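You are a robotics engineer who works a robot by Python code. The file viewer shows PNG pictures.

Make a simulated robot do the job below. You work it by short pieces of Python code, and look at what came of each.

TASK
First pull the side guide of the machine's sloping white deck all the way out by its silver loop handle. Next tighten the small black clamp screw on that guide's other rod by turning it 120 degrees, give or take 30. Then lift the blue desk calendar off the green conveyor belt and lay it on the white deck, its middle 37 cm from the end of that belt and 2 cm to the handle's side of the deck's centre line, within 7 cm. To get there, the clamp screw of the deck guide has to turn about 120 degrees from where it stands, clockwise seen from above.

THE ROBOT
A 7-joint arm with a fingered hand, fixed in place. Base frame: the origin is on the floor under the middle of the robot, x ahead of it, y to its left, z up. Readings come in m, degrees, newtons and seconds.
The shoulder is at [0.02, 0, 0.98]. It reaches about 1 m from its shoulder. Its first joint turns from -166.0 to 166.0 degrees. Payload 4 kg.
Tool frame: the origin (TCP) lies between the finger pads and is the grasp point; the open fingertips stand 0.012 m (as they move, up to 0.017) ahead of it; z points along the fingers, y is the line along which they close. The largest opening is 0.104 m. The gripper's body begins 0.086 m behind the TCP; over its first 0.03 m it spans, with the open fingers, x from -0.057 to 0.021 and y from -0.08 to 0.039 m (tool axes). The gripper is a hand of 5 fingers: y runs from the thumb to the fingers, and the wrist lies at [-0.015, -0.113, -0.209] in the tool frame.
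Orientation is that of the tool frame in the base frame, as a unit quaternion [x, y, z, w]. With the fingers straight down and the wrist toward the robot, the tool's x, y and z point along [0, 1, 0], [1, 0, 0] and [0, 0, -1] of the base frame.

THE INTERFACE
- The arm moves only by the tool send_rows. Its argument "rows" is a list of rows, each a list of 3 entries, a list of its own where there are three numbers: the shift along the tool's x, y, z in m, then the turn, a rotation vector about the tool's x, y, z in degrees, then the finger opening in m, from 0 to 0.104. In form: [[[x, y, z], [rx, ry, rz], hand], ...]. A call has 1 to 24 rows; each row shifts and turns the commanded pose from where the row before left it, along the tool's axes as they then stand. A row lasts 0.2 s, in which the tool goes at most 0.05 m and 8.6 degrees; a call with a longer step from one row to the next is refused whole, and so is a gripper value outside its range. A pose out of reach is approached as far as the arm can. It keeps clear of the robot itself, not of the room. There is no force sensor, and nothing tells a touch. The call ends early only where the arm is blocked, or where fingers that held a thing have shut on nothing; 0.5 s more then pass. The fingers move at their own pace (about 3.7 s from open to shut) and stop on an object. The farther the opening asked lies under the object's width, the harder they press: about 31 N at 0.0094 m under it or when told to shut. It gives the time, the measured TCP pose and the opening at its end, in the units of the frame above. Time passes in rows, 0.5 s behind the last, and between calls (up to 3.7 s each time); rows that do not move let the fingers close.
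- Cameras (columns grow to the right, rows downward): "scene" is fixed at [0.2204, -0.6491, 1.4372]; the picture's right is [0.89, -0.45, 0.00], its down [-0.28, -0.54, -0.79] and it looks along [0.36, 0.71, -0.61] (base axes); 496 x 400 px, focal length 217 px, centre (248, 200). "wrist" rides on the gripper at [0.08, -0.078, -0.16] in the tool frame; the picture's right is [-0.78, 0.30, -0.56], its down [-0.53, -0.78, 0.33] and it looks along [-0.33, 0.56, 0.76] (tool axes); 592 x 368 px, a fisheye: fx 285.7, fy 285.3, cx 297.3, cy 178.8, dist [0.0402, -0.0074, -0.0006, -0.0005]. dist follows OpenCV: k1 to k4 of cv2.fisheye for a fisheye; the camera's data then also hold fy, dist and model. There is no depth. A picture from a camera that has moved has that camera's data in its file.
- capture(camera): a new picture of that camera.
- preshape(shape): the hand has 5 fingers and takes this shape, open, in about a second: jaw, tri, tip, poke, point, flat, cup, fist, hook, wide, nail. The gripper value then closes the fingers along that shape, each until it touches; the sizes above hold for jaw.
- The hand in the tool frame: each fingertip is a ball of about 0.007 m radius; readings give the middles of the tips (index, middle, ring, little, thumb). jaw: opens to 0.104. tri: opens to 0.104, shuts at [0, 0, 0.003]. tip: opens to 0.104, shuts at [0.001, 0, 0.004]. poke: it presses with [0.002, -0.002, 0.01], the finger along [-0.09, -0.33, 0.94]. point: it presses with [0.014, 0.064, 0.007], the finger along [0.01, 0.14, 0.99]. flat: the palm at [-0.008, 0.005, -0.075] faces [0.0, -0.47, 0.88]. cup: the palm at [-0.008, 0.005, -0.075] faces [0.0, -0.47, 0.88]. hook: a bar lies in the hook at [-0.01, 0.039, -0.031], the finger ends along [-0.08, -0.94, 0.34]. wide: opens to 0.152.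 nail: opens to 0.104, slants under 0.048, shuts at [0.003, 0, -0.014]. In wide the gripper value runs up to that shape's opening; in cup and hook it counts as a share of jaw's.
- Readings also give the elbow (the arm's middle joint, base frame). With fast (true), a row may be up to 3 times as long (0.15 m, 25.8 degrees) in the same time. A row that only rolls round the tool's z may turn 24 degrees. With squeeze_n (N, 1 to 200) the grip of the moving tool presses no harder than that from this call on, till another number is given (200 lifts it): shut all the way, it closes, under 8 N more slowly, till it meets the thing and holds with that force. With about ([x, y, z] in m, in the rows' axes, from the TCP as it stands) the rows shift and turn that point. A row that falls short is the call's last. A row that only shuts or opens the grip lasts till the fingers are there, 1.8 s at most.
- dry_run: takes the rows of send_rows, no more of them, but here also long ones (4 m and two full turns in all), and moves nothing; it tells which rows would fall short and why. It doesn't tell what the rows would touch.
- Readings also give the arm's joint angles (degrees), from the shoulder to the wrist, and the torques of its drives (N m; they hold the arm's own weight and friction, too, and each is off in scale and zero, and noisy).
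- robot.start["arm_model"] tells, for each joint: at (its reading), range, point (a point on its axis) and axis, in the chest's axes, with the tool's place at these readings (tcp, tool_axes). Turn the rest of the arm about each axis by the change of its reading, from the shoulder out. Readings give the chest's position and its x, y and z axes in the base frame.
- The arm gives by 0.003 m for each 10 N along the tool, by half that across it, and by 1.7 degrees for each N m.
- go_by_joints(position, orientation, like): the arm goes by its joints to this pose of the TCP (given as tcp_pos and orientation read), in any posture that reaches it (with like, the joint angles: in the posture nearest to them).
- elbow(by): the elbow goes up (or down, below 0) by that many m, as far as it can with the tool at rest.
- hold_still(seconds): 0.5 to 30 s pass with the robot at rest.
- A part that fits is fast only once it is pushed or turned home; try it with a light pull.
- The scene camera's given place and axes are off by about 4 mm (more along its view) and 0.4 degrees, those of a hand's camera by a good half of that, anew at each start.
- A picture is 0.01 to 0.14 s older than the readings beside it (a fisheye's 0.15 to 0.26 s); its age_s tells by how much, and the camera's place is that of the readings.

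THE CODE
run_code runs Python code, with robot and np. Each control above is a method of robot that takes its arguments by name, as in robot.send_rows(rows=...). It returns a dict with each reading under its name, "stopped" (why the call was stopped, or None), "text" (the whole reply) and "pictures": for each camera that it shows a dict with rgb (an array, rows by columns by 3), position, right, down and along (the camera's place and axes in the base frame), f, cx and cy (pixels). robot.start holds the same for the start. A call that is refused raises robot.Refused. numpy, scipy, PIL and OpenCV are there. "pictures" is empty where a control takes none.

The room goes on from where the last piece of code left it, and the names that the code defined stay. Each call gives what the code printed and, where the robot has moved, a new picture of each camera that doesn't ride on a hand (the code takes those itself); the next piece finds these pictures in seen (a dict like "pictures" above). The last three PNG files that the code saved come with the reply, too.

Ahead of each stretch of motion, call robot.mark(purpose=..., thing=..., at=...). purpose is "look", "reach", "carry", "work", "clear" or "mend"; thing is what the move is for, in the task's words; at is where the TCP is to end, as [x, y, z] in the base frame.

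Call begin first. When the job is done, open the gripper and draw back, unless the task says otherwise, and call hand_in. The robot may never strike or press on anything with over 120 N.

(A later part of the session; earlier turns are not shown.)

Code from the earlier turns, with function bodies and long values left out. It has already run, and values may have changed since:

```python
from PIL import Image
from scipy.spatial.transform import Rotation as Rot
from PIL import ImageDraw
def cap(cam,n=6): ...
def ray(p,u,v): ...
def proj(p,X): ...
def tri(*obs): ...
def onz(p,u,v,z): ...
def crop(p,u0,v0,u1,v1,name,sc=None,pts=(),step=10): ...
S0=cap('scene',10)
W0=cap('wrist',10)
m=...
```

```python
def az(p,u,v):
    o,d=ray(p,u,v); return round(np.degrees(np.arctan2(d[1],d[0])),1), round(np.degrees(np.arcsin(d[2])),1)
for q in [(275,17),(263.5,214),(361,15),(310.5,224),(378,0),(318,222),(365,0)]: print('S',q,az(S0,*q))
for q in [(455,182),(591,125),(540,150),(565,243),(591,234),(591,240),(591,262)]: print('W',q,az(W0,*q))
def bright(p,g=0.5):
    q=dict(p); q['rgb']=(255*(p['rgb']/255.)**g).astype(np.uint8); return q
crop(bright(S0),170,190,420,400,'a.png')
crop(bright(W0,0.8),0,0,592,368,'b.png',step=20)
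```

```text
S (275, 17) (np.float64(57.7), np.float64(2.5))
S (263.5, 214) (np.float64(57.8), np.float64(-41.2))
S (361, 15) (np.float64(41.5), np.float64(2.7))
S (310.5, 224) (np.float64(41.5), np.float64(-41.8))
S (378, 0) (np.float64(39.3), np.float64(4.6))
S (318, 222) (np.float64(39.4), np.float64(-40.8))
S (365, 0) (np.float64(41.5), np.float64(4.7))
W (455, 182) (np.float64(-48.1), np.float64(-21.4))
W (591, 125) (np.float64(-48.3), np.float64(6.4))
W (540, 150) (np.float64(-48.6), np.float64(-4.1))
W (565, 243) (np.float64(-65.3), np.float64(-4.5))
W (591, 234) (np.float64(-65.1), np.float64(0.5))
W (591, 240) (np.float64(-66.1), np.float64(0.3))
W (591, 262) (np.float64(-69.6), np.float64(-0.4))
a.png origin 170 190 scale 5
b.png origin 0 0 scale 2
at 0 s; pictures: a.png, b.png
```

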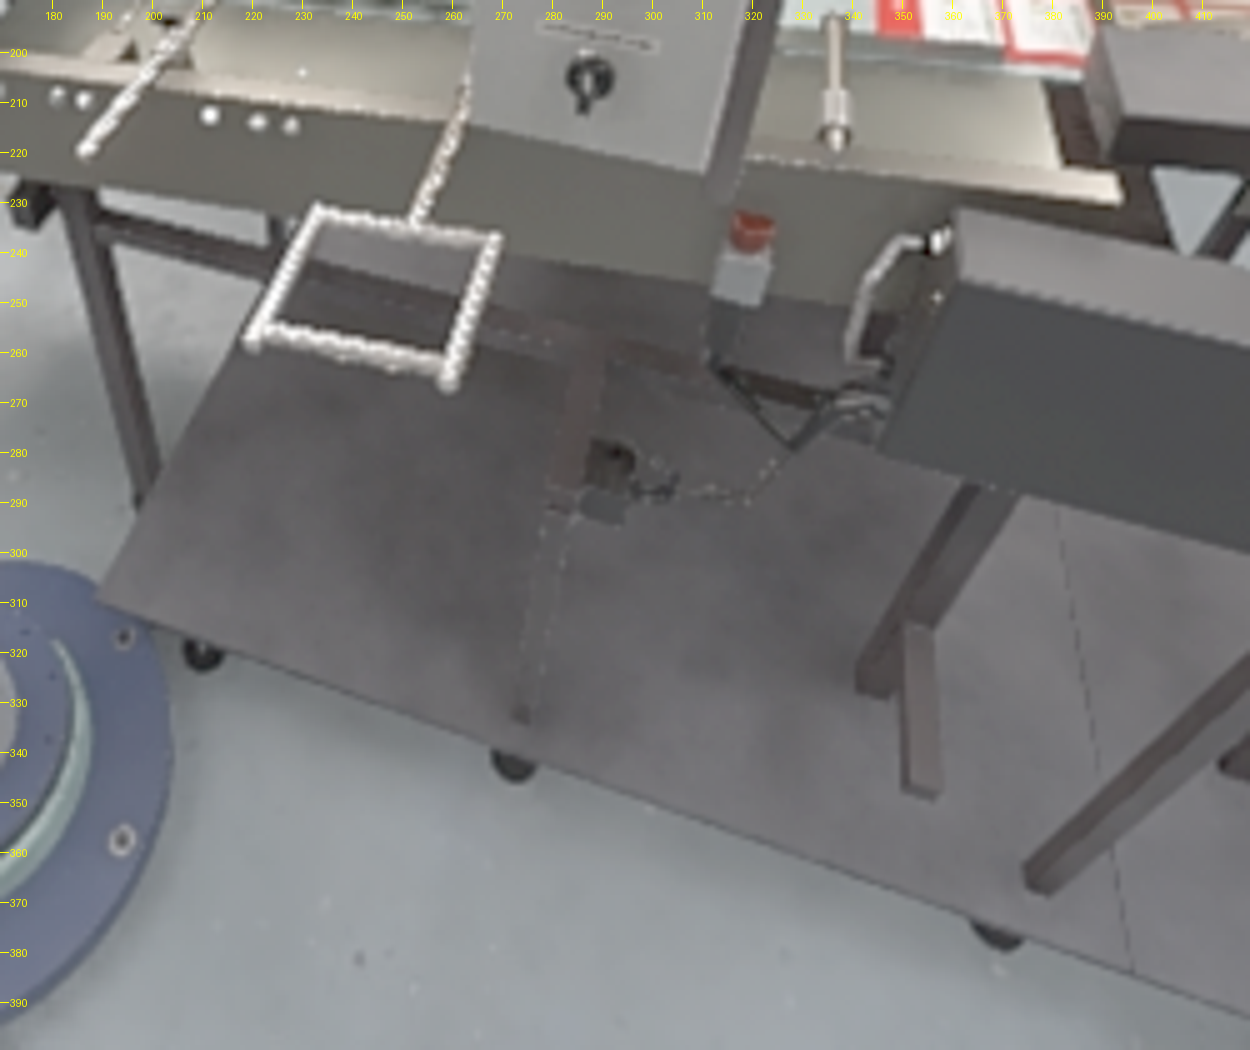

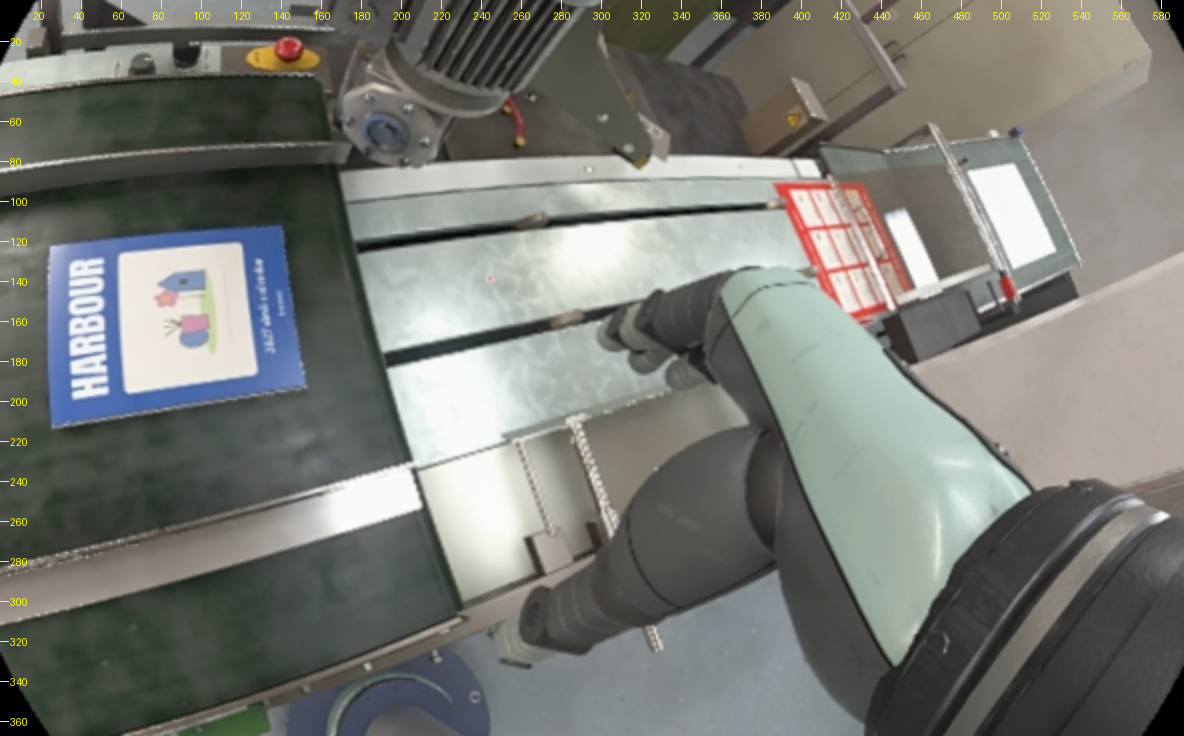

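```python
from scipy.spatial.transform import Slerp
from scipy.interpolate import PchipInterpolator, CubicSpline
A=np.array([1,-1,0])/2**.5; C=np.array([1,1,0])/2**.5; Z=np.array([0,0,1.])
def M(a,c,z): return a*A+c*C+z*Z
def toM(X): X=np.array(X); return np.round([X@A,X@C,X[2]],4)
def Rdown(yaw):
    y=np.array([np.cos(np.radians(yaw)),np.sin(np.radians(yaw)),0]); z=-Z
    return Rot.from_matrix(np.c_[np.cross(y,z),y,z])
cur={'p':np.array(robot.start['tcp_pos']),'R':Rot.from_quat(robot.start['orientation']),'g':0.104}
last=robot.start
def plan(wps,v=0.04,w=7.0,start=None,ease=True,nmin=1):
    """wps: list of (p,R,g); smooth path, returns list of poses"""
    st=start or (cur['p'],cur['R'],cur['g'])
    W=[st]+list(wps)
    P=np.array([x[0] for x in W]); Rs=Rot.concatenate([x[1] for x in W]); G=np.array([x[2] for x in W])
    seg=[max(np.linalg.norm(P[i+1]-P[i])/v,np.degrees((Rs[i].inv()*Rs[i+1]).magnitude())/w,1e-3) for i in range(len(W)-1)]
    T=np.r_[0,np.cumsum(seg)]
    fp=PchipInterpolator(T,P) if len(W)>2 else (lambda t:P[0]+(P[1]-P[0])*t/T[-1])
    fr=Slerp(T,Rs)
    n=max(nmin,int(np.ceil(T[-1])))
    while True:
        wt=np.ones(n)
        if ease and n>=4: wt[0]=wt[-1]=0.5
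        ts=np.minimum(np.cumsum(wt)/wt.sum()*T[-1],T[-1])
        poses=[(np.array(fp(t)),fr(t),float(np.interp(t,T,G))) for t in ts]
        rows=torows(poses,st)
        if max(np.linalg.norm(r[0]) for r in rows)<=min(0.0495,v*1.2) and max(np.linalg.norm(r[1]) for r in rows)<=max(min(8.5,w*1.2),w): return poses
        n+=1
def torows(poses,st=None):
    p,R=(st or (cur['p'],cur['R']))[:2]; rows=[]
    for q,Q,g in poses:
        rows.append([R.inv().apply(q-p).round(6).tolist(),np.degrees((R.inv()*Q).as_rotvec()).round(4).tolist(),round(float(g),4)]); p,R=q,Q
    return rows
def show(r):
    R=Rot.from_quat(r['orientation'])
    print('t',r['t'],'stopped',r['stopped'],'tcp',r['tcp_pos'],'M',toM(r['tcp_pos']),'err(M)',toM(np.array(r['tcp_pos'])-cur['p']),'rot err',np.degrees((cur['R'].inv()*R).as_rotvec()).round(2),'gap',r['finger_gap'])
    print(' q',r['joint angles'],'tau',r['joint torques'],'elbow',r['elbow']); print(' tips',r['fingertips'])
def run(poses,**kw):
    global last
    for i in range(0,len(poses),24):
        ch=poses[i:i+24]
        r=robot.send_rows(rows=torows(ch),**kw); last=r
        cur['p'],cur['R'],cur['g']=ch[-1]
        show(r)
        if r['stopped']:
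            print(r['text']); cur['p']=np.array(r['tcp_pos']); cur['R']=Rot.from_quat(r['orientation']); break
    return r
def dry(wps):
    r=robot.dry_run(rows=torows(wps)); print(r['text']); return r
print('post base',[toM(onz(S0,274,333,z)) for z in (0.05,0.1,0.15)])
print('handle',[toM(onz(S0,*q,z)) for q,z in [((233.3,232),.88),((268.5,237.5),.895),((259.5,263),.895),((221,255.5),.88),((252.3,234.5),.887)]])
print('screw',[toM(onz(S0,202.5,193.5,z)) for z in (0.87,0.88,0.89,0.9)], toM([0.2875,0.0245,.854]),toM([0.4814,0.218,0.85]),toM([0.496,-0.212,0.985]))
r=dry([(np.array([0.29,0.02,1.10]),Rdown(25),0.08),(M(0.465,0.085,0.98),Rdown(45),0.06),(M(0.465,0.085,0.885),Rdown(45),0.06),(M(0.465,-0.06,0.885),Rdown(45),0.0)])
print(r.keys())
```

```text
post base [array([0.5936, 0.2474, 0.05  ]), array([0.5944, 0.2276, 0.1   ]), array([0.5952, 0.2077, 0.15  ])]
handle [array([0.3975, 0.1921, 0.88  ]), array([0.5244, 0.1919, 0.895 ]), array([0.5234, 0.0847, 0.895 ]), array([0.3976, 0.0847, 0.88  ]), array([0.4667, 0.1953, 0.887 ])]
screw [array([0.1774, 0.3785, 0.87  ]), array([0.1851, 0.3664, 0.88  ]), array([0.1928, 0.3544, 0.89  ]), array([0.2006, 0.3424, 0.9   ])] [0.186  0.2206 0.854 ] [0.1863 0.4946 0.85  ] [0.5006 0.2008 0.985 ]
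every row is in reach
fingertips at the last pose, as now bent (base frame): [[0.323, -0.325, 0.88], [0.336, -0.336, 0.879], [0.348, -0.348, 0.883], [0.357, -0.36, 0.902], [0.244, -0.412, 0.881]]
dict_keys(['stopped', 'text', 'every row is in reach', 'fingertips at the last pose, as now bent (base frame)', 'pictures'])
at 0 s; pictures: scene
```

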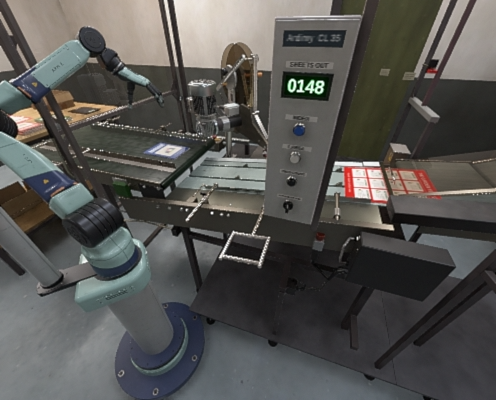

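```python
robot.mark(purpose='reach',thing='silver loop handle of the side guide',at=M(0.45,0.085,0.885).round(3).tolist())
r=run(plan([(M(0.20,0.21,1.09),Rdown(27),0.085)]))
W1=cap('wrist'); S1=cap('scene')
crop(W1,0,0,592,368,'a.png',step=20,pts=[M(0.186,0.366,0.88),M(0.3975,0.192,0.88),M(0.3975,0.085,0.88),M(0.5,0.2,0.985)])
```

```text
t 2.6 stopped None tcp [0.2897, 0.0093, 1.0881] M [0.1983 0.2114 1.0881] err(M) [-0.0017  0.0014 -0.0019] rot err [-0.11  0.47  0.18] gap 0.0835
 q [26.0, -31.1, 4.6, 122.3, 32.6, 65.8, -55.8] tau [0.84, 1.14, -0.08, -10.28, 0.66, -0.36, 0.04] elbow [-0.153, 0.0871, 1.305]
 tips [[0.005, 0.0493, 0.004], [-0.011, 0.0501, 0.0042], [-0.0268, 0.0506, -0.0002], [-0.0427, 0.0494, -0.0147], [0.0008, -0.0491, 0.0028]]
a.png origin 0 0 scale 2
at 3 s; pictures: scene, a.png
```

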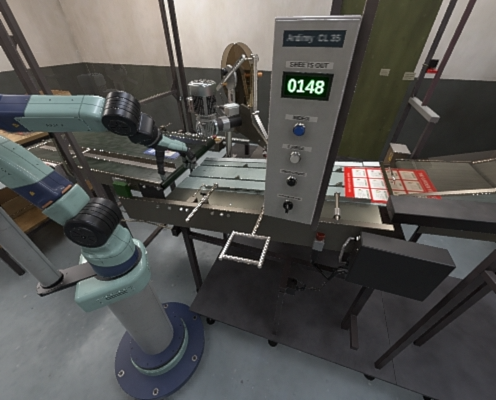

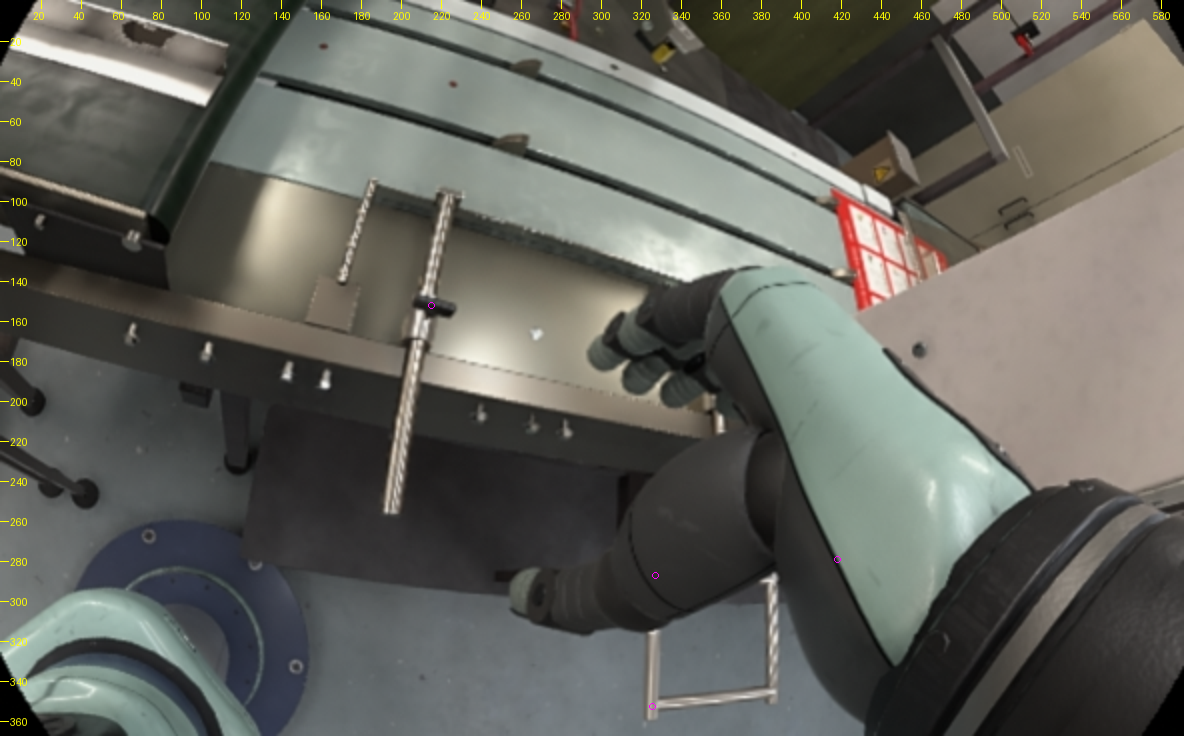

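```python
crop(W1,180,80,260,190,'a.png')
crop(W1,310,275,400,368,'b.png')
for q in [(430,158),(591,74),(560,246),(591,238)]: print('W',q,az(W1,*q))
print(toM(W1['position']),W1['position'])
for k,(a,b) in {'h_up':((221,255.5),(325.5,352)),'h_dn':((259.5,263),(385.5,345.5)),'h_in_dn':((268.5,237.5),(385,288.5)),'screw':((202.5,193.5),(216,152.5)),'rod_out':((186.5,219.3),(195,256))}.items():
    X,e=tri((S0,*a),(W1,*b)); print(k,toM(X),e)
```

```text
a.png origin 180 80 scale 10
b.png origin 310 275 scale 11
W (430, 158) (np.float64(-14.6), np.float64(-24.4))
W (591, 74) (np.float64(-14.1), np.float64(10.1))
W (560, 246) (np.float64(-38.8), np.float64(-5.8))
W (591, 238) (np.float64(-39.0), np.float64(0.1))
[0.098  0.1611 1.2466] [0.1832 0.0446 1.2466]
h_up [0.3975 0.0861 0.8789] [0.0006, 0.0006]
h_dn [0.5237 0.0857 0.8946] [0.0007, 0.0007]
h_in_dn [0.5243 0.1924 0.8944] [0.0, 0.0]
screw [0.1866 0.3649 0.8818] [0.0005, 0.0005]
rod_out [0.1882 0.2174 0.8571] [0.0017, 0.0017]
at 3 s; pictures: a.png, b.png
```

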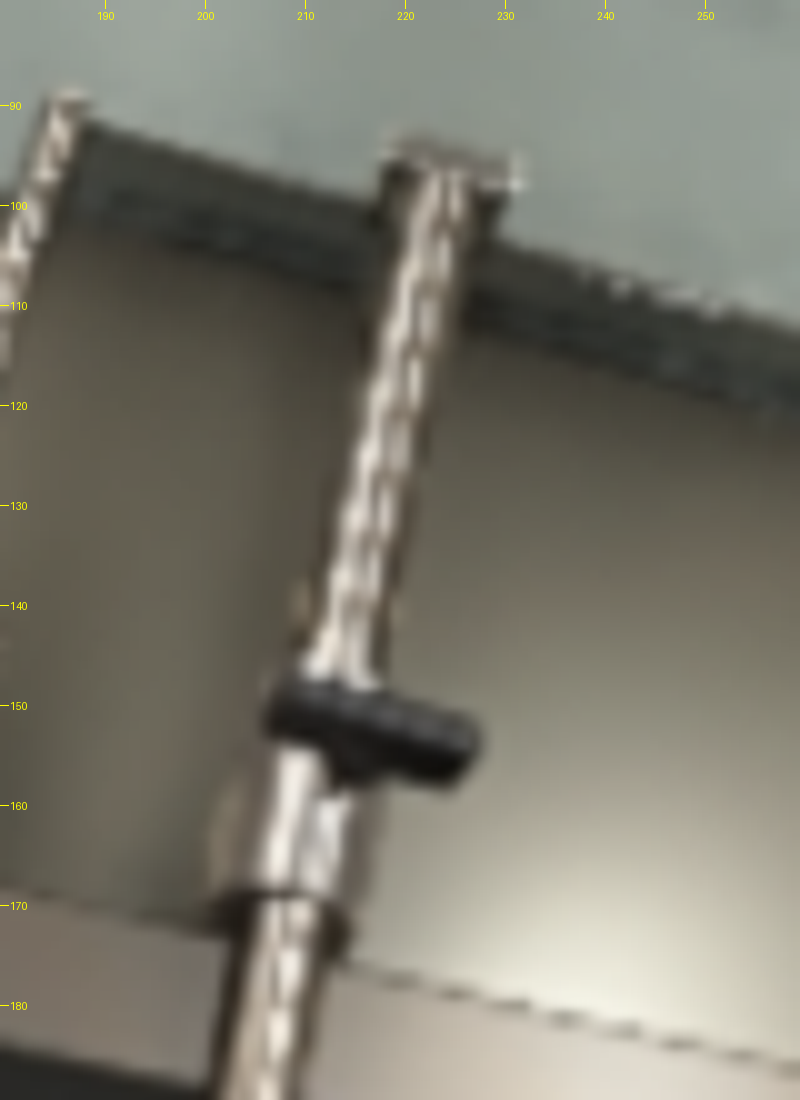

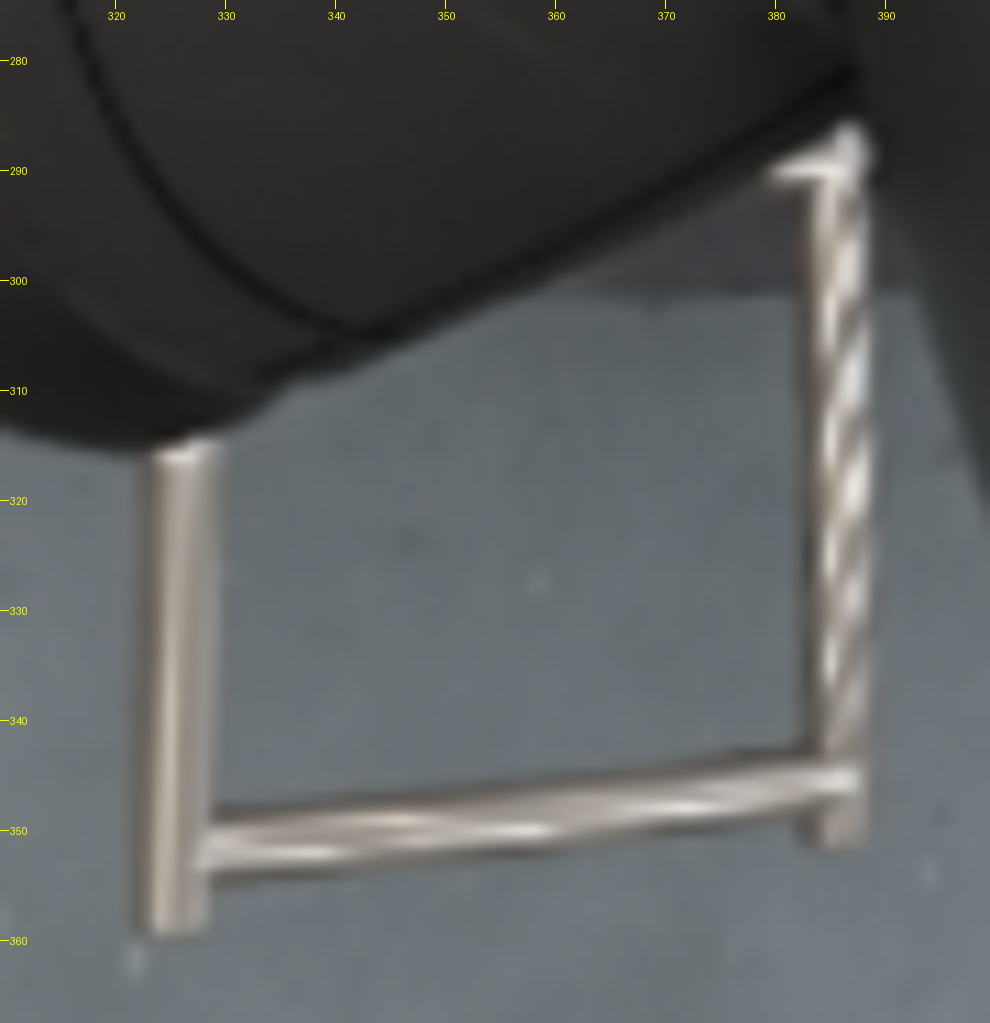

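```python
robot.mark(purpose='reach',thing='silver loop handle of the side guide',at=M(0.446,0.086,0.881).round(3).tolist())
ps=plan([(M(0.40,0.095,1.0),Rdown(43),0.055),(M(0.446,0.086,0.935),Rdown(45),0.05),(M(0.446,0.086,0.881),Rdown(45),0.05)],v=0.03)
print([toM(p[0]).tolist() for p in ps])
r=run(ps)
W2=cap('wrist'); S2=cap('scene')
crop(W2,0,0,592,368,'a.png',step=20,pts=[M(0.3975,0.086,0.879),M(0.5237,0.0857,0.8946),r['tcp_pos']])
crop(S2,160,150,300,290,'b.png')
```

```text
[[0.2143, 0.1995, 1.0892], [0.242, 0.1801, 1.0852], [0.2685, 0.1625, 1.0783], [0.2937, 0.1469, 1.0689], [0.3178, 0.133, 1.0574], [0.3405, 0.1209, 1.0443], [0.3621, 0.1105, 1.0299], [0.3823, 0.1018, 1.0146], [0.4013, 0.0946, 0.9989], [0.4229, 0.0894, 0.9784], [0.4414, 0.0865, 0.9527], [0.446, 0.086, 0.9258], [0.446, 0.086, 0.8966], [0.446, 0.086, 0.881]]
t 6.0 stopped None tcp [0.3772, -0.2541, 0.8791] M [0.4464 0.087  0.8791] err(M) [ 0.0004  0.001  -0.0019] rot err [-0.36  0.03  0.18] gap 0.0504
 q [33.5, 25.3, -20.8, 105.2, 50.6, 67.8, -124.9] tau [0.77, -15.39, -0.06, -7.17, 0.8, 0.45, -0.05] elbow [0.1569, -0.0899, 1.3262]
 tips [[0.0061, 0.0321, 0.0043], [-0.011, 0.0332, 0.0046], [-0.0273, 0.0324, 0.0001], [-0.0434, 0.0356, -0.012], [0.0006, -0.0328, 0.0028]]
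a.png origin 0 0 scale 2
b.png origin 160 150 scale 7
at 6 s; pictures: scene, a.png, b.png
```

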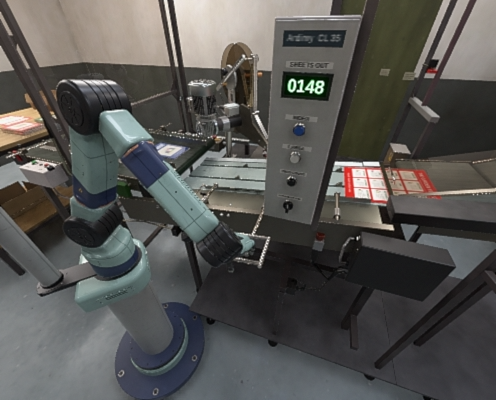

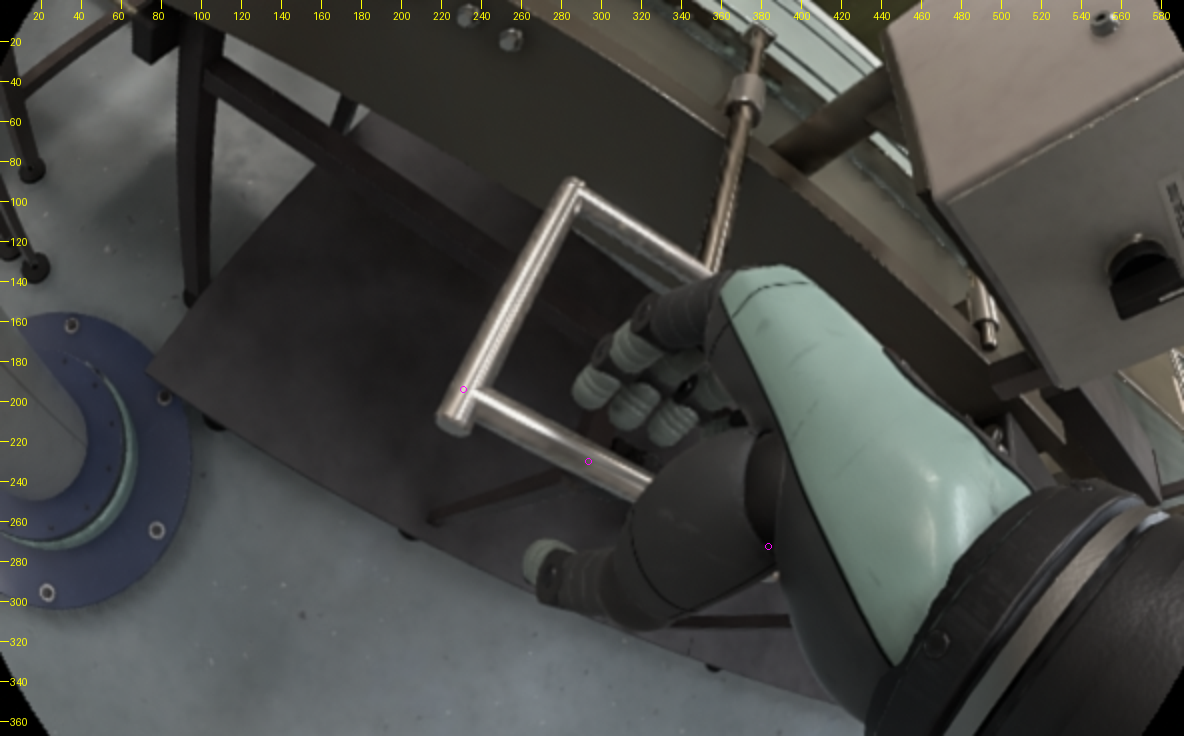

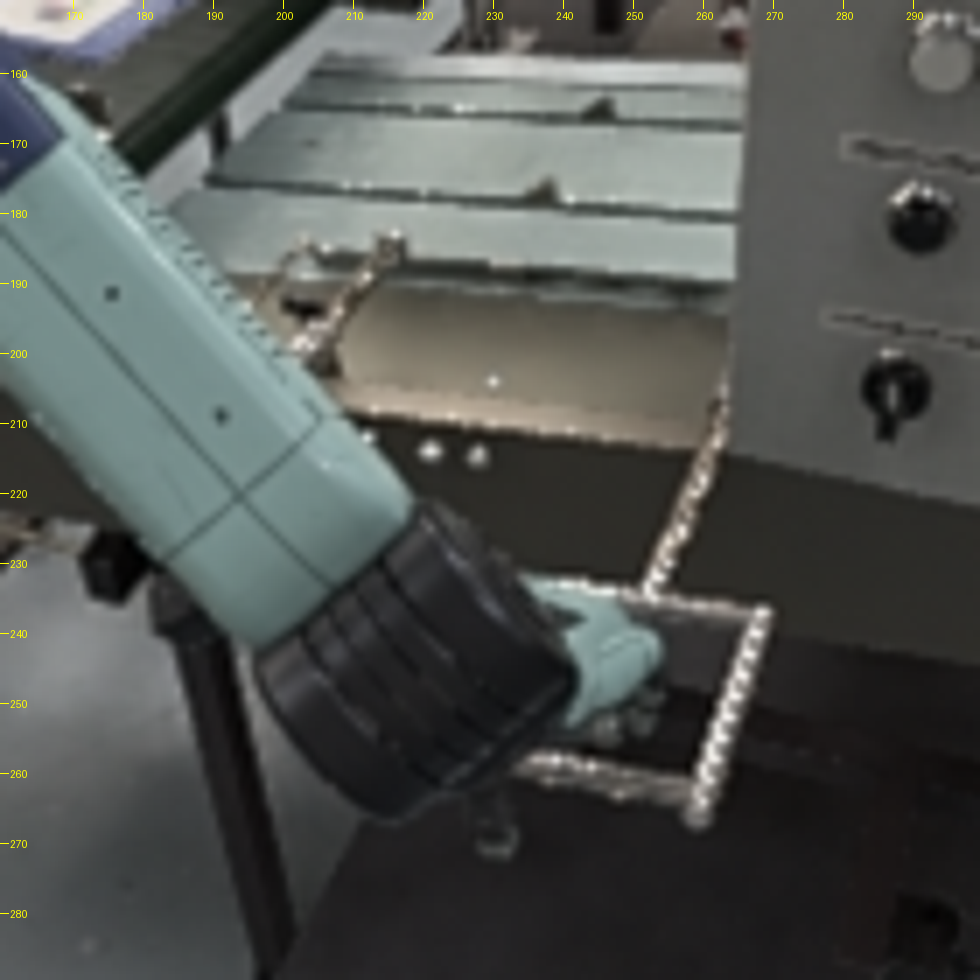

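```python
AM=robot.start['arm_model']; CH=np.array([0,0,0.98])
def fk(q):
    T=np.eye(4); pts=[];axs=[]
    for i in range(7):
        p=np.array(AM['point'][i]);a=np.array(AM['axis'][i]);a=a/np.linalg.norm(a)
        pts.append(T[:3,:3]@p+T[:3,3]+CH); axs.append(T[:3,:3]@a)
        R=Rot.from_rotvec(a*np.radians(q[i]-AM['at'][i])).as_matrix()
        Ti=np.eye(4);Ti[:3,:3]=R;Ti[:3,3]=p-R@p; T=T@Ti
    tcp=T[:3,:3]@np.array(AM['tcp'])+T[:3,3]+CH
    return tcp,Rot.from_matrix(T[:3,:3]@np.array(AM['tool_axes']).T),np.array(pts),np.array(axs)
def jac(q):
    tcp,R,p,a=fk(q); return np.vstack([np.cross(a,tcp-p).T,a.T])
print(fk(r['joint angles'])[0]); print('torque per N along C',(jac(r['joint angles'])[:3].T@C).round(3))
def grip(g,n=1,**kw): return run([(cur['p'],cur['R'],g)]*n,**kw)
r=grip(0.0,2)
robot.mark(purpose='work',thing='side guide, pulled out by its silver loop handle',at=M(0.446,-0.01,0.881).round(3).tolist())
r=run(plan([(M(0.446,0.046,0.881),Rdown(45),0.0)],v=0.008))
W3=cap('wrist'); S3=cap('scene')
crop(W3,0,0,592,368,'a.png',step=20)
crop(S3,160,150,300,290,'b.png')
```

```text
[ 0.37733417 -0.25426941  0.87838564]
torque per N along C [-0.432 -0.02   0.434  0.016  0.167  0.113  0.012]
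t 8.8 stopped None tcp [0.3769, -0.2543, 0.8741] M [0.4463 0.0867 0.8741] err(M) [ 0.0003  0.0007 -0.0069] rot err [ 0.04  0.11 -0.59] gap 0.0021
 q [33.5, 25.8, -20.7, 105.0, 50.3, 67.8, -125.5] tau [-0.39, -20.91, -0.13, -9.97, 1.88, 1.74, 0.41] elbow [0.1595, -0.0906, 1.3236]
 tips [[0.002, 0.0081, 0.0022], [-0.0098, 0.0037, 0.0034], [-0.0273, 0.0069, -0.0008], [-0.0426, 0.0121, -0.0124], [0.0003, -0.0028, 0.0007]]
t 10.3 stopped None tcp [0.3512, -0.2785, 0.8741] M [0.4453 0.0514 0.8741] err(M) [-0.0007  0.0054 -0.0069] rot err [ 0.04  0.11 -0.95] gap 0.0017
 q [37.2, 26.6, -21.8, 104.2, 49.0, 70.7, -128.8] tau [5.62, -21.94, -6.3, -8.29, -0.8, 1.85, 0.43] elbow [0.1575, -0.1032, 1.3192]
 tips [[0.0032, 0.0106, 0.0031], [-0.0097, 0.0041, 0.0039], [-0.0274, 0.0082, 0.0008], [-0.0431, 0.0153, -0.0118], [0.0005, -0.0006, 0.0005]]
a.png origin 0 0 scale 2
b.png origin 160 150 scale 7
at 10 s; pictures: scene, a.png, b.png
```

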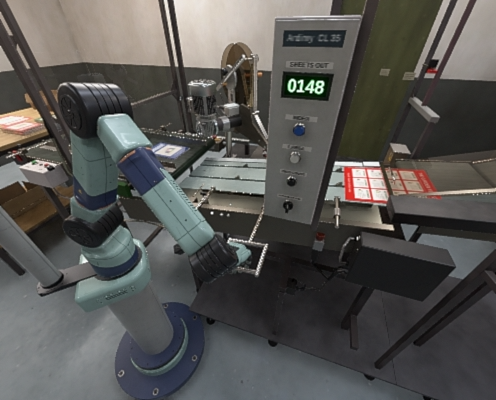

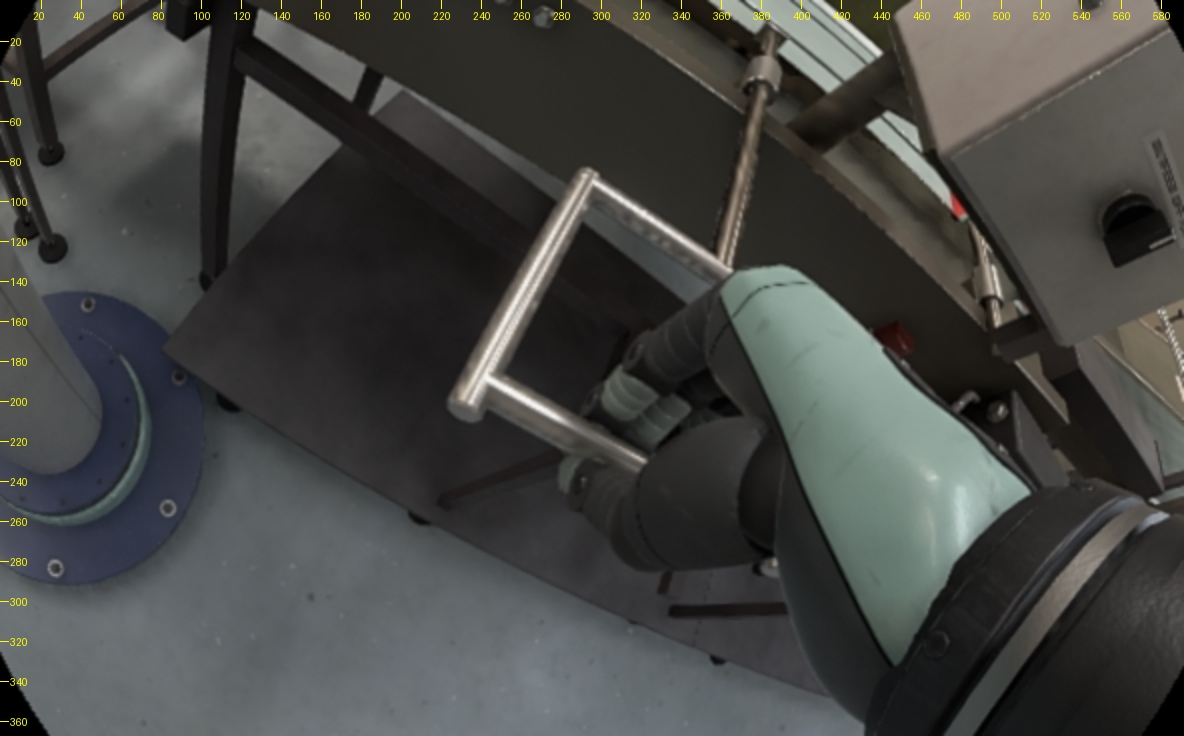

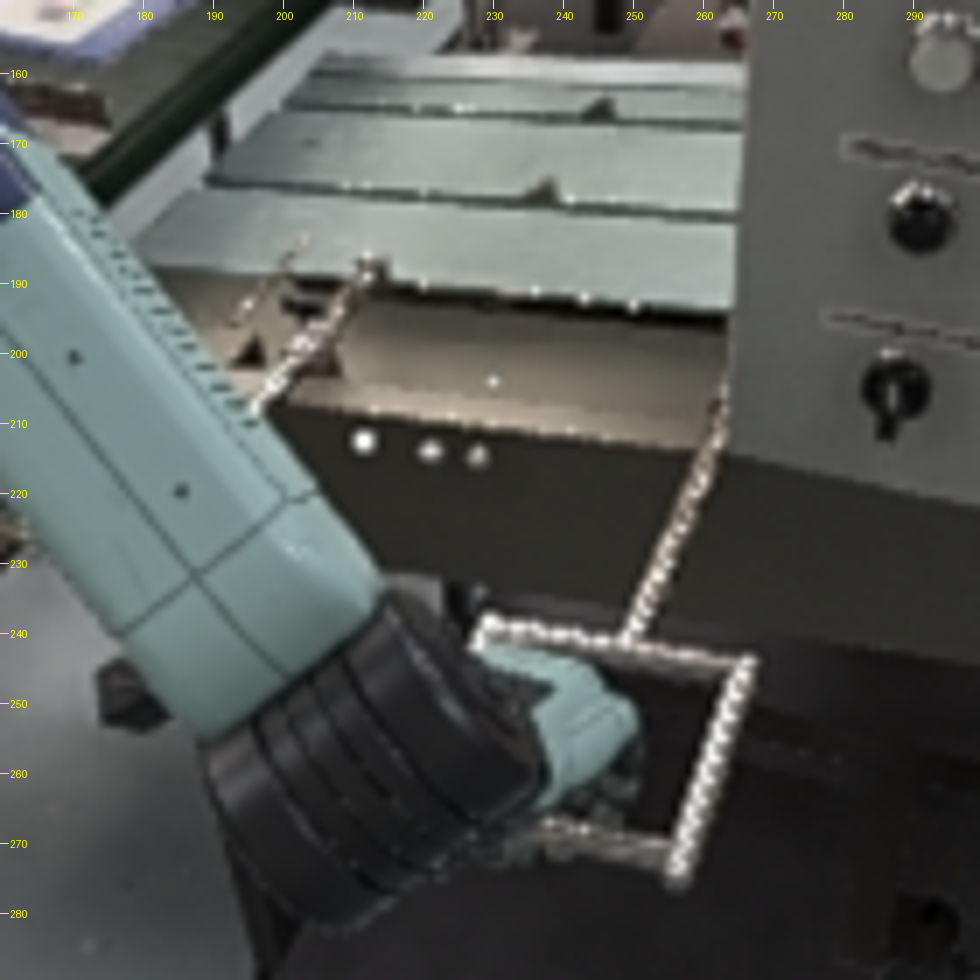

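```python
c=0.046; prev=toM(last['tcp_pos'])[1]
for i in range(7):
    c-=0.014
    r=run(plan([(M(0.446,c,0.877),Rdown(45),0.0)],v=0.0075))
    now=toM(r['tcp_pos'])[1]; print('moved',prev-now)
    if r['stopped'] or prev-now<0.010 or r['joint torques'][0]>11: break
    prev=now
W3=cap('wrist'); S3=cap('scene')
crop(W3,0,0,592,368,'a.png',step=20)
crop(S3,160,150,380,310,'b.png')
```

```text
t 11.2 stopped None tcp [0.3427, -0.288, 0.8733] M [0.446  0.0387 0.8733] err(M) [-0.      0.0067 -0.0037] rot err [-0.11  0.04 -0.95] gap 0.0017
 q [38.6, 27.0, -22.2, 103.8, 48.7, 71.6, -130.2] tau [5.97, -19.34, -6.79, -7.97, -0.99, 0.85, 0.3] elbow [0.1566, -0.1065, 1.3185]
 tips [[0.0032, 0.0106, 0.0031], [-0.0098, 0.0039, 0.003], [-0.0274, 0.0082, 0.0008], [-0.0431, 0.0153, -0.0118], [0.0002, 0.0005, -0.0003]]
moved 0.012700000000000003
t 12.0 stopped None tcp [0.3334, -0.2983, 0.8724] M [0.4467 0.0248 0.8724] err(M) [ 0.0007  0.0068 -0.0046] rot err [-0.06  0.15 -0.95] gap 0.0017
 q [40.0, 27.5, -22.7, 103.3, 48.2, 72.7, -131.3] tau [5.94, -19.61, -6.85, -8.19, -0.93, 0.73, 0.28] elbow [0.1542, -0.1126, 1.3168]
 tips [[0.0032, 0.0106, 0.0031], [-0.0098, 0.0039, 0.003], [-0.0274, 0.0082, 0.0008], [-0.045, 0.0161, -0.012], [0.0002, 0.0005, -0.0003]]
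moved 0.0139
t 12.8 stopped None tcp [0.3274, -0.3025, 0.8715] M [0.4454 0.0176 0.8715] err(M) [-0.0006  0.0136 -0.0055] rot err [-0.06  0.15 -1.46] gap 0.0027
 q [40.8, 28.1, -22.7, 102.7, 47.7, 73.5, -132.1] tau [14.11, -21.8, -16.75, -11.0, -3.71, -1.32, 0.27] elbow [0.1554, -0.1195, 1.3158]
 tips [[0.0032, 0.0139, 0.0035], [-0.0107, 0.006, 0.0036], [-0.0271, 0.0098, 0.0], [-0.0438, 0.0192, -0.0115], [0.0007, 0.005, -0.0027]]
moved 0.007199999999999998
a.png origin 0 0 scale 2
b.png origin 160 150 scale 6
at 13 s; pictures: scene, a.png, b.png
```

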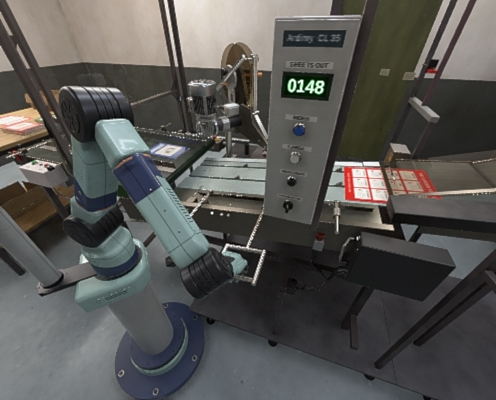

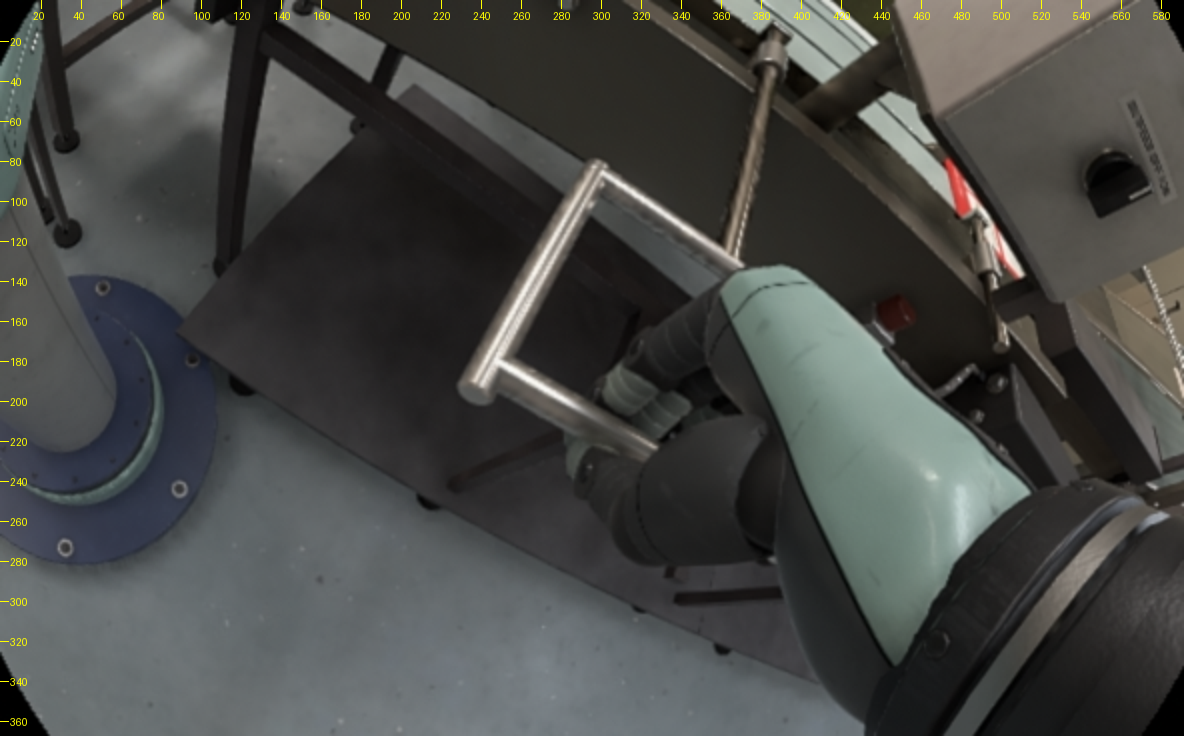

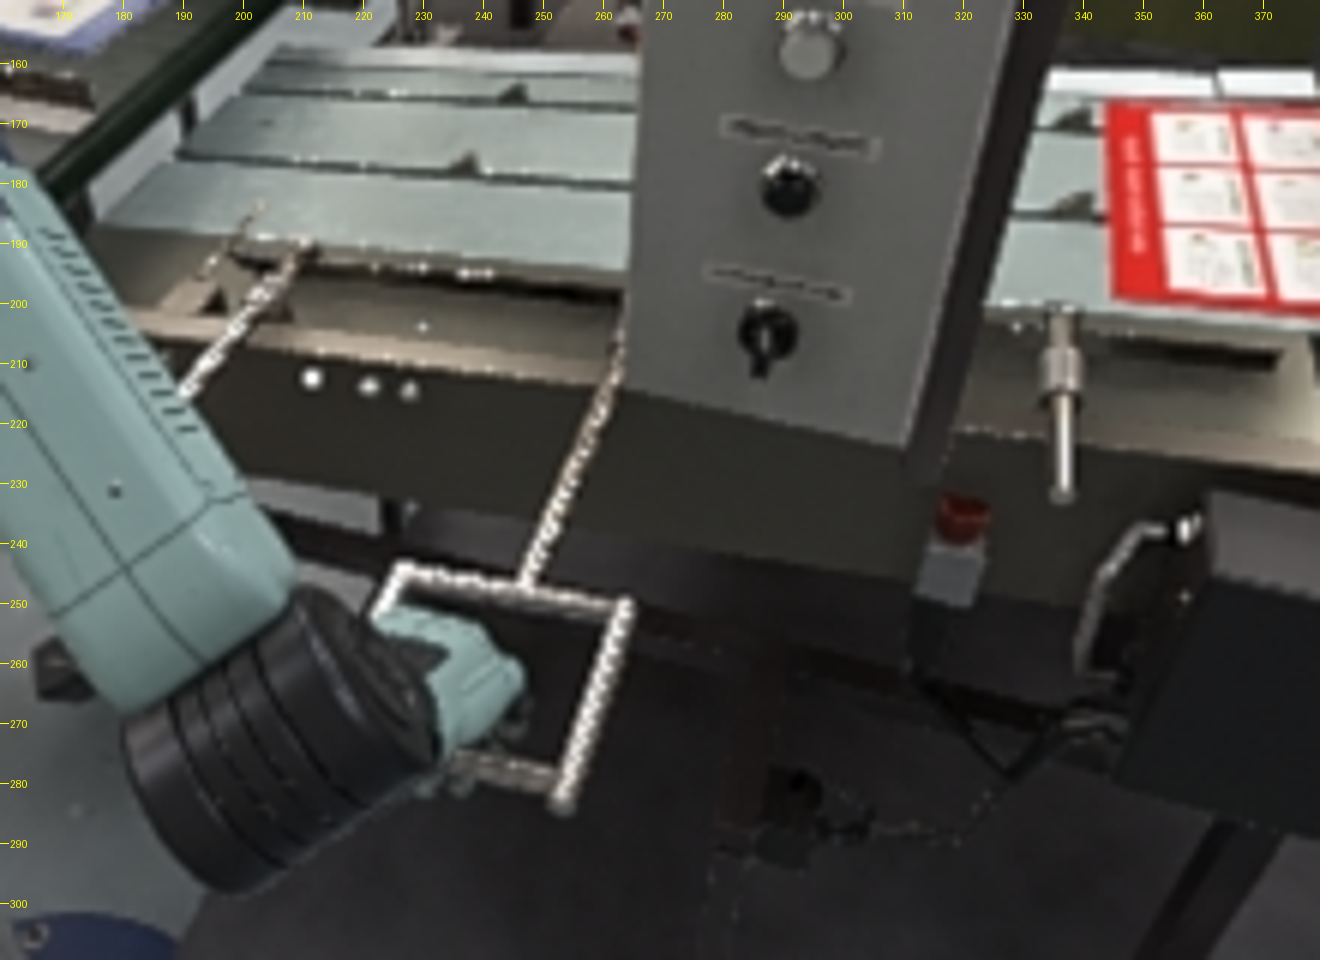

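```python
print(toM(onz(S3,253.2,280,0.8946)),toM(onz(S3,263.5,251,0.8946)),toM(onz(W3,246,180,0.879)),toM(onz(W2,231,194,0.879)))
# screw wing geometry from W1
for q in [(207,149.5),(227,153.5),(217,151),(216.5,149),(216,153),(224,158),(207,153),(214,158)]:
    print(q,[toM(onz(W1,*q,z)).tolist() for z in (0.875,0.882,0.888)])
print('rod',[toM(onz(W1,*q,0.853)).tolist() for q in [(195,255),(207.5,172),(214,140),(223.5,100)]])
crop(S0,190,180,220,208,'a.png',step=5)
crop(bright(W1,0.6),196,138,236,178,'b.png',step=5)
```

```text
[0.522  0.0255 0.8946] [0.5231 0.1321 0.8946] [0.4005 0.0248 0.879 ] [0.3972 0.086  0.879 ]
(207, 149.5) [[0.174, 0.3694, 0.875], [0.1726, 0.3655, 0.882], [0.1713, 0.3622, 0.888]]
(227, 153.5) [[0.2058, 0.3734, 0.875], [0.2038, 0.3694, 0.882], [0.202, 0.366, 0.888]]
(217, 151) [[0.1896, 0.3722, 0.875], [0.1879, 0.3682, 0.882], [0.1864, 0.3648, 0.888]]
(216.5, 149) [[0.1882, 0.3753, 0.875], [0.1865, 0.3712, 0.882], [0.1851, 0.3678, 0.888]]
(216, 153) [[0.1887, 0.3684, 0.875], [0.1869, 0.3645, 0.882], [0.1855, 0.3612, 0.888]]
(224, 158) [[0.2024, 0.3644, 0.875], [0.2004, 0.3605, 0.882], [0.1987, 0.3572, 0.888]]
(207, 153) [[0.1751, 0.3638, 0.875], [0.1737, 0.36, 0.882], [0.1724, 0.3567, 0.888]]
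(214, 158) [[0.1871, 0.3593, 0.875], [0.1854, 0.3556, 0.882], [0.184, 0.3524, 0.888]]
rod [[0.1879, 0.2179, 0.853], [0.1864, 0.3446, 0.853], [0.1865, 0.4025, 0.853], [0.1873, 0.4875, 0.853]]
a.png origin 190 180 scale 39
b.png origin 196 138 scale 27
at 13 s; pictures: a.png, b.png
```

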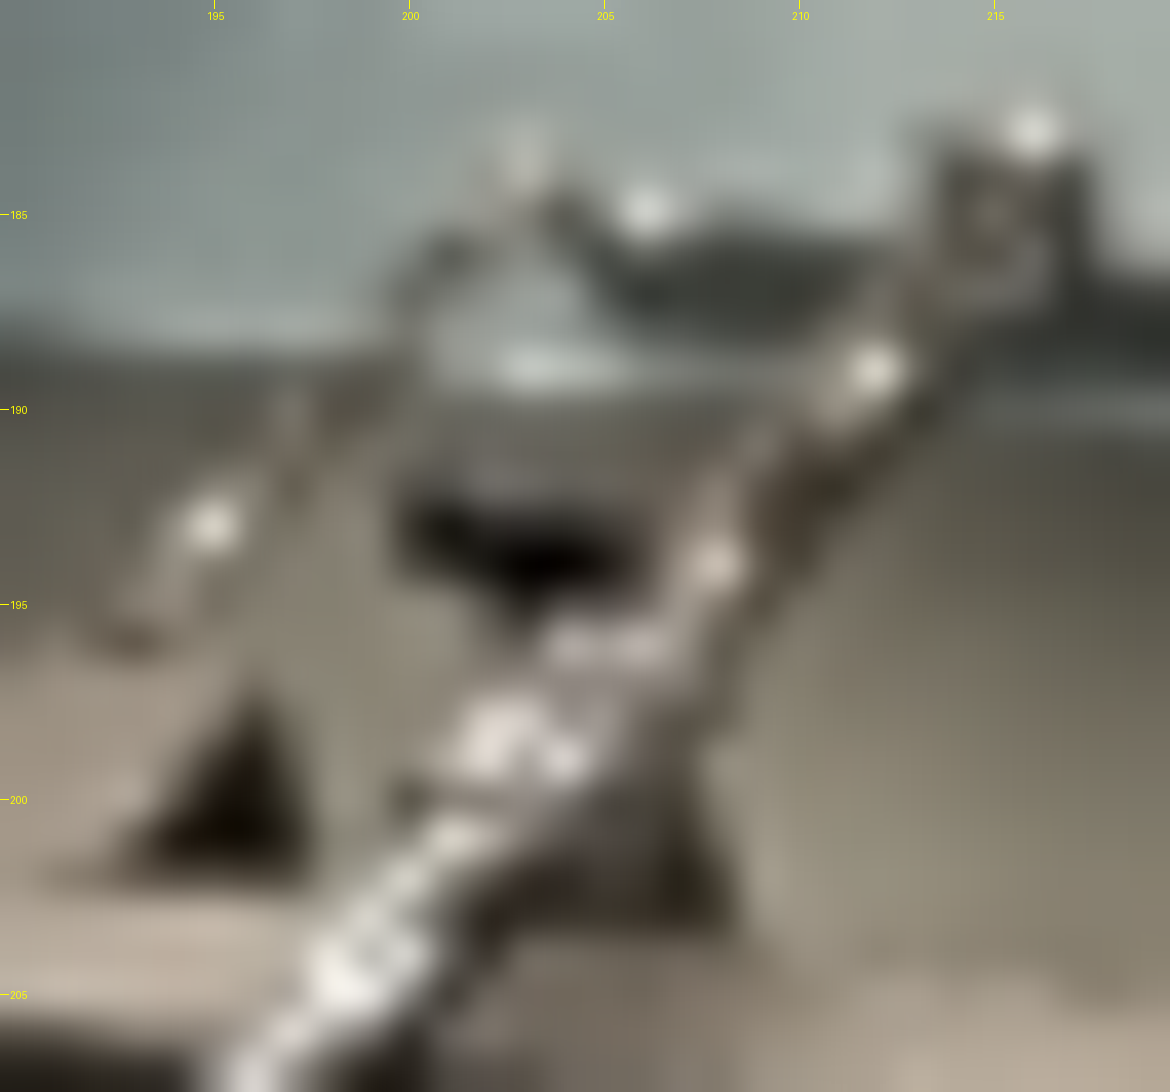

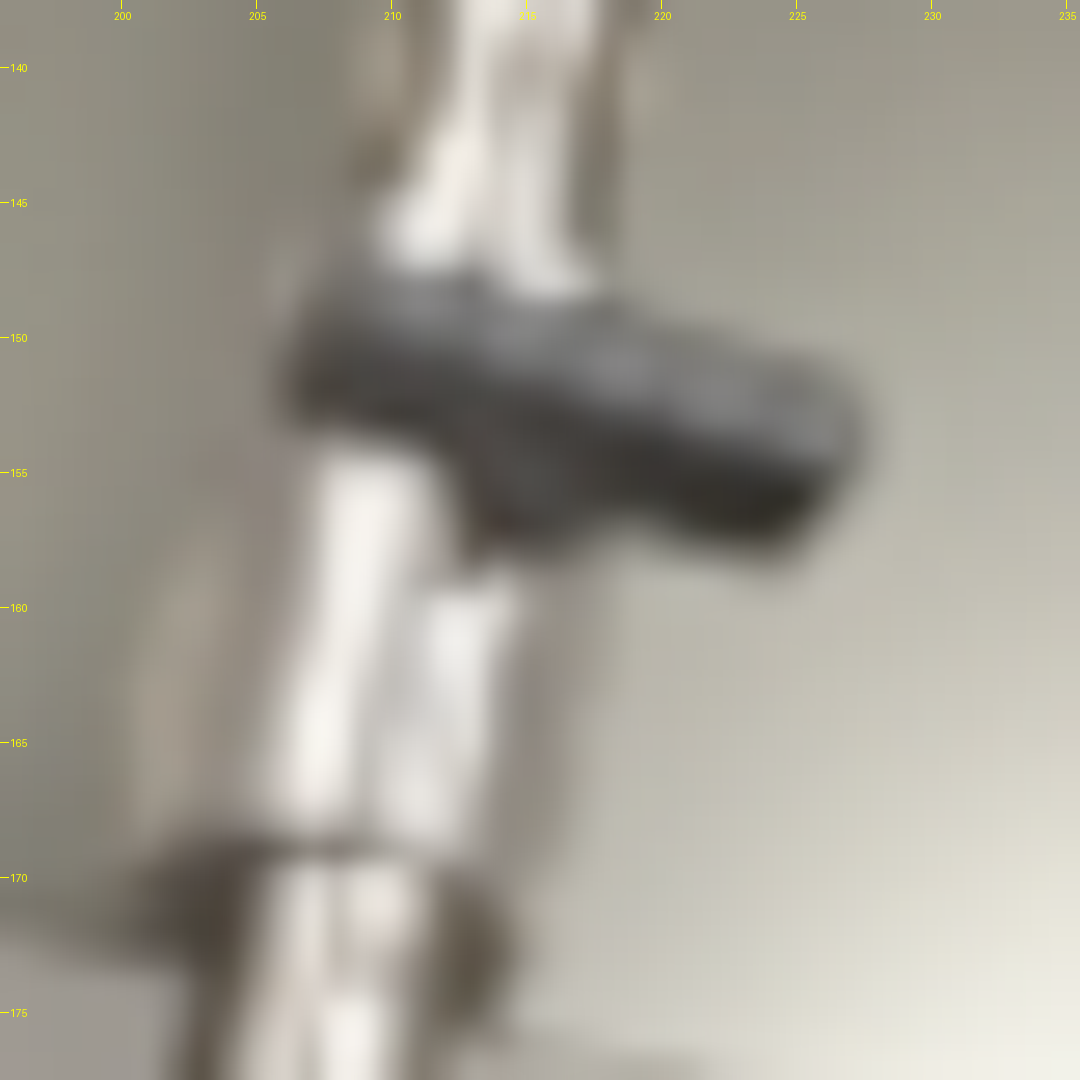

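```python
r=dry([(M(0.446,0.023,0.95),Rdown(45),0.04),(M(0.184,0.366,0.93),Rdown(49),0.04),(M(0.184,0.366,0.884),Rdown(49),0.04),(M(0.184,0.366,0.884),Rdown(-20),0.04),(M(0.184,0.366,0.884),Rdown(-90),0.04)])
if 'every row is in reach' in r['text']:
    robot.mark(purpose='clear',thing='silver loop handle of the side guide',at=M(0.446,0.023,0.878).round(3).tolist())
    r=run([(M(0.446,0.016,0.877),Rdown(45),0.02),(M(0.446,0.023,0.878),Rdown(45),0.04),(M(0.446,0.023,0.878),Rdown(45),0.042)])
```

```text
every row is in reach
fingertips at the last pose, as now bent (base frame): [[0.392, 0.116, 0.879], [0.379, 0.124, 0.879], [0.362, 0.12, 0.883], [0.345, 0.111, 0.894], [0.39, 0.125, 0.885]]
t 14.1 stopped None tcp [0.3314, -0.2963, 0.8774] M [0.4439 0.0248 0.8774] err(M) [-0.0021  0.0018 -0.0006] rot err [-0.26 -0.02 -0.08] gap 0.0429
 q [40.0, 26.6, -22.6, 103.8, 48.2, 72.5, -130.6] tau [0.6, -15.63, -0.49, -6.44, 0.73, 0.54, -0.07] elbow [0.1512, -0.1075, 1.3187]
 tips [[0.0046, 0.0286, 0.0035], [-0.0109, 0.0289, 0.0044], [-0.0287, 0.0291, -0.0005], [-0.0425, 0.0311, -0.0117], [-0.0002, -0.03, 0.0039]]
at 14 s; pictures: scene
```

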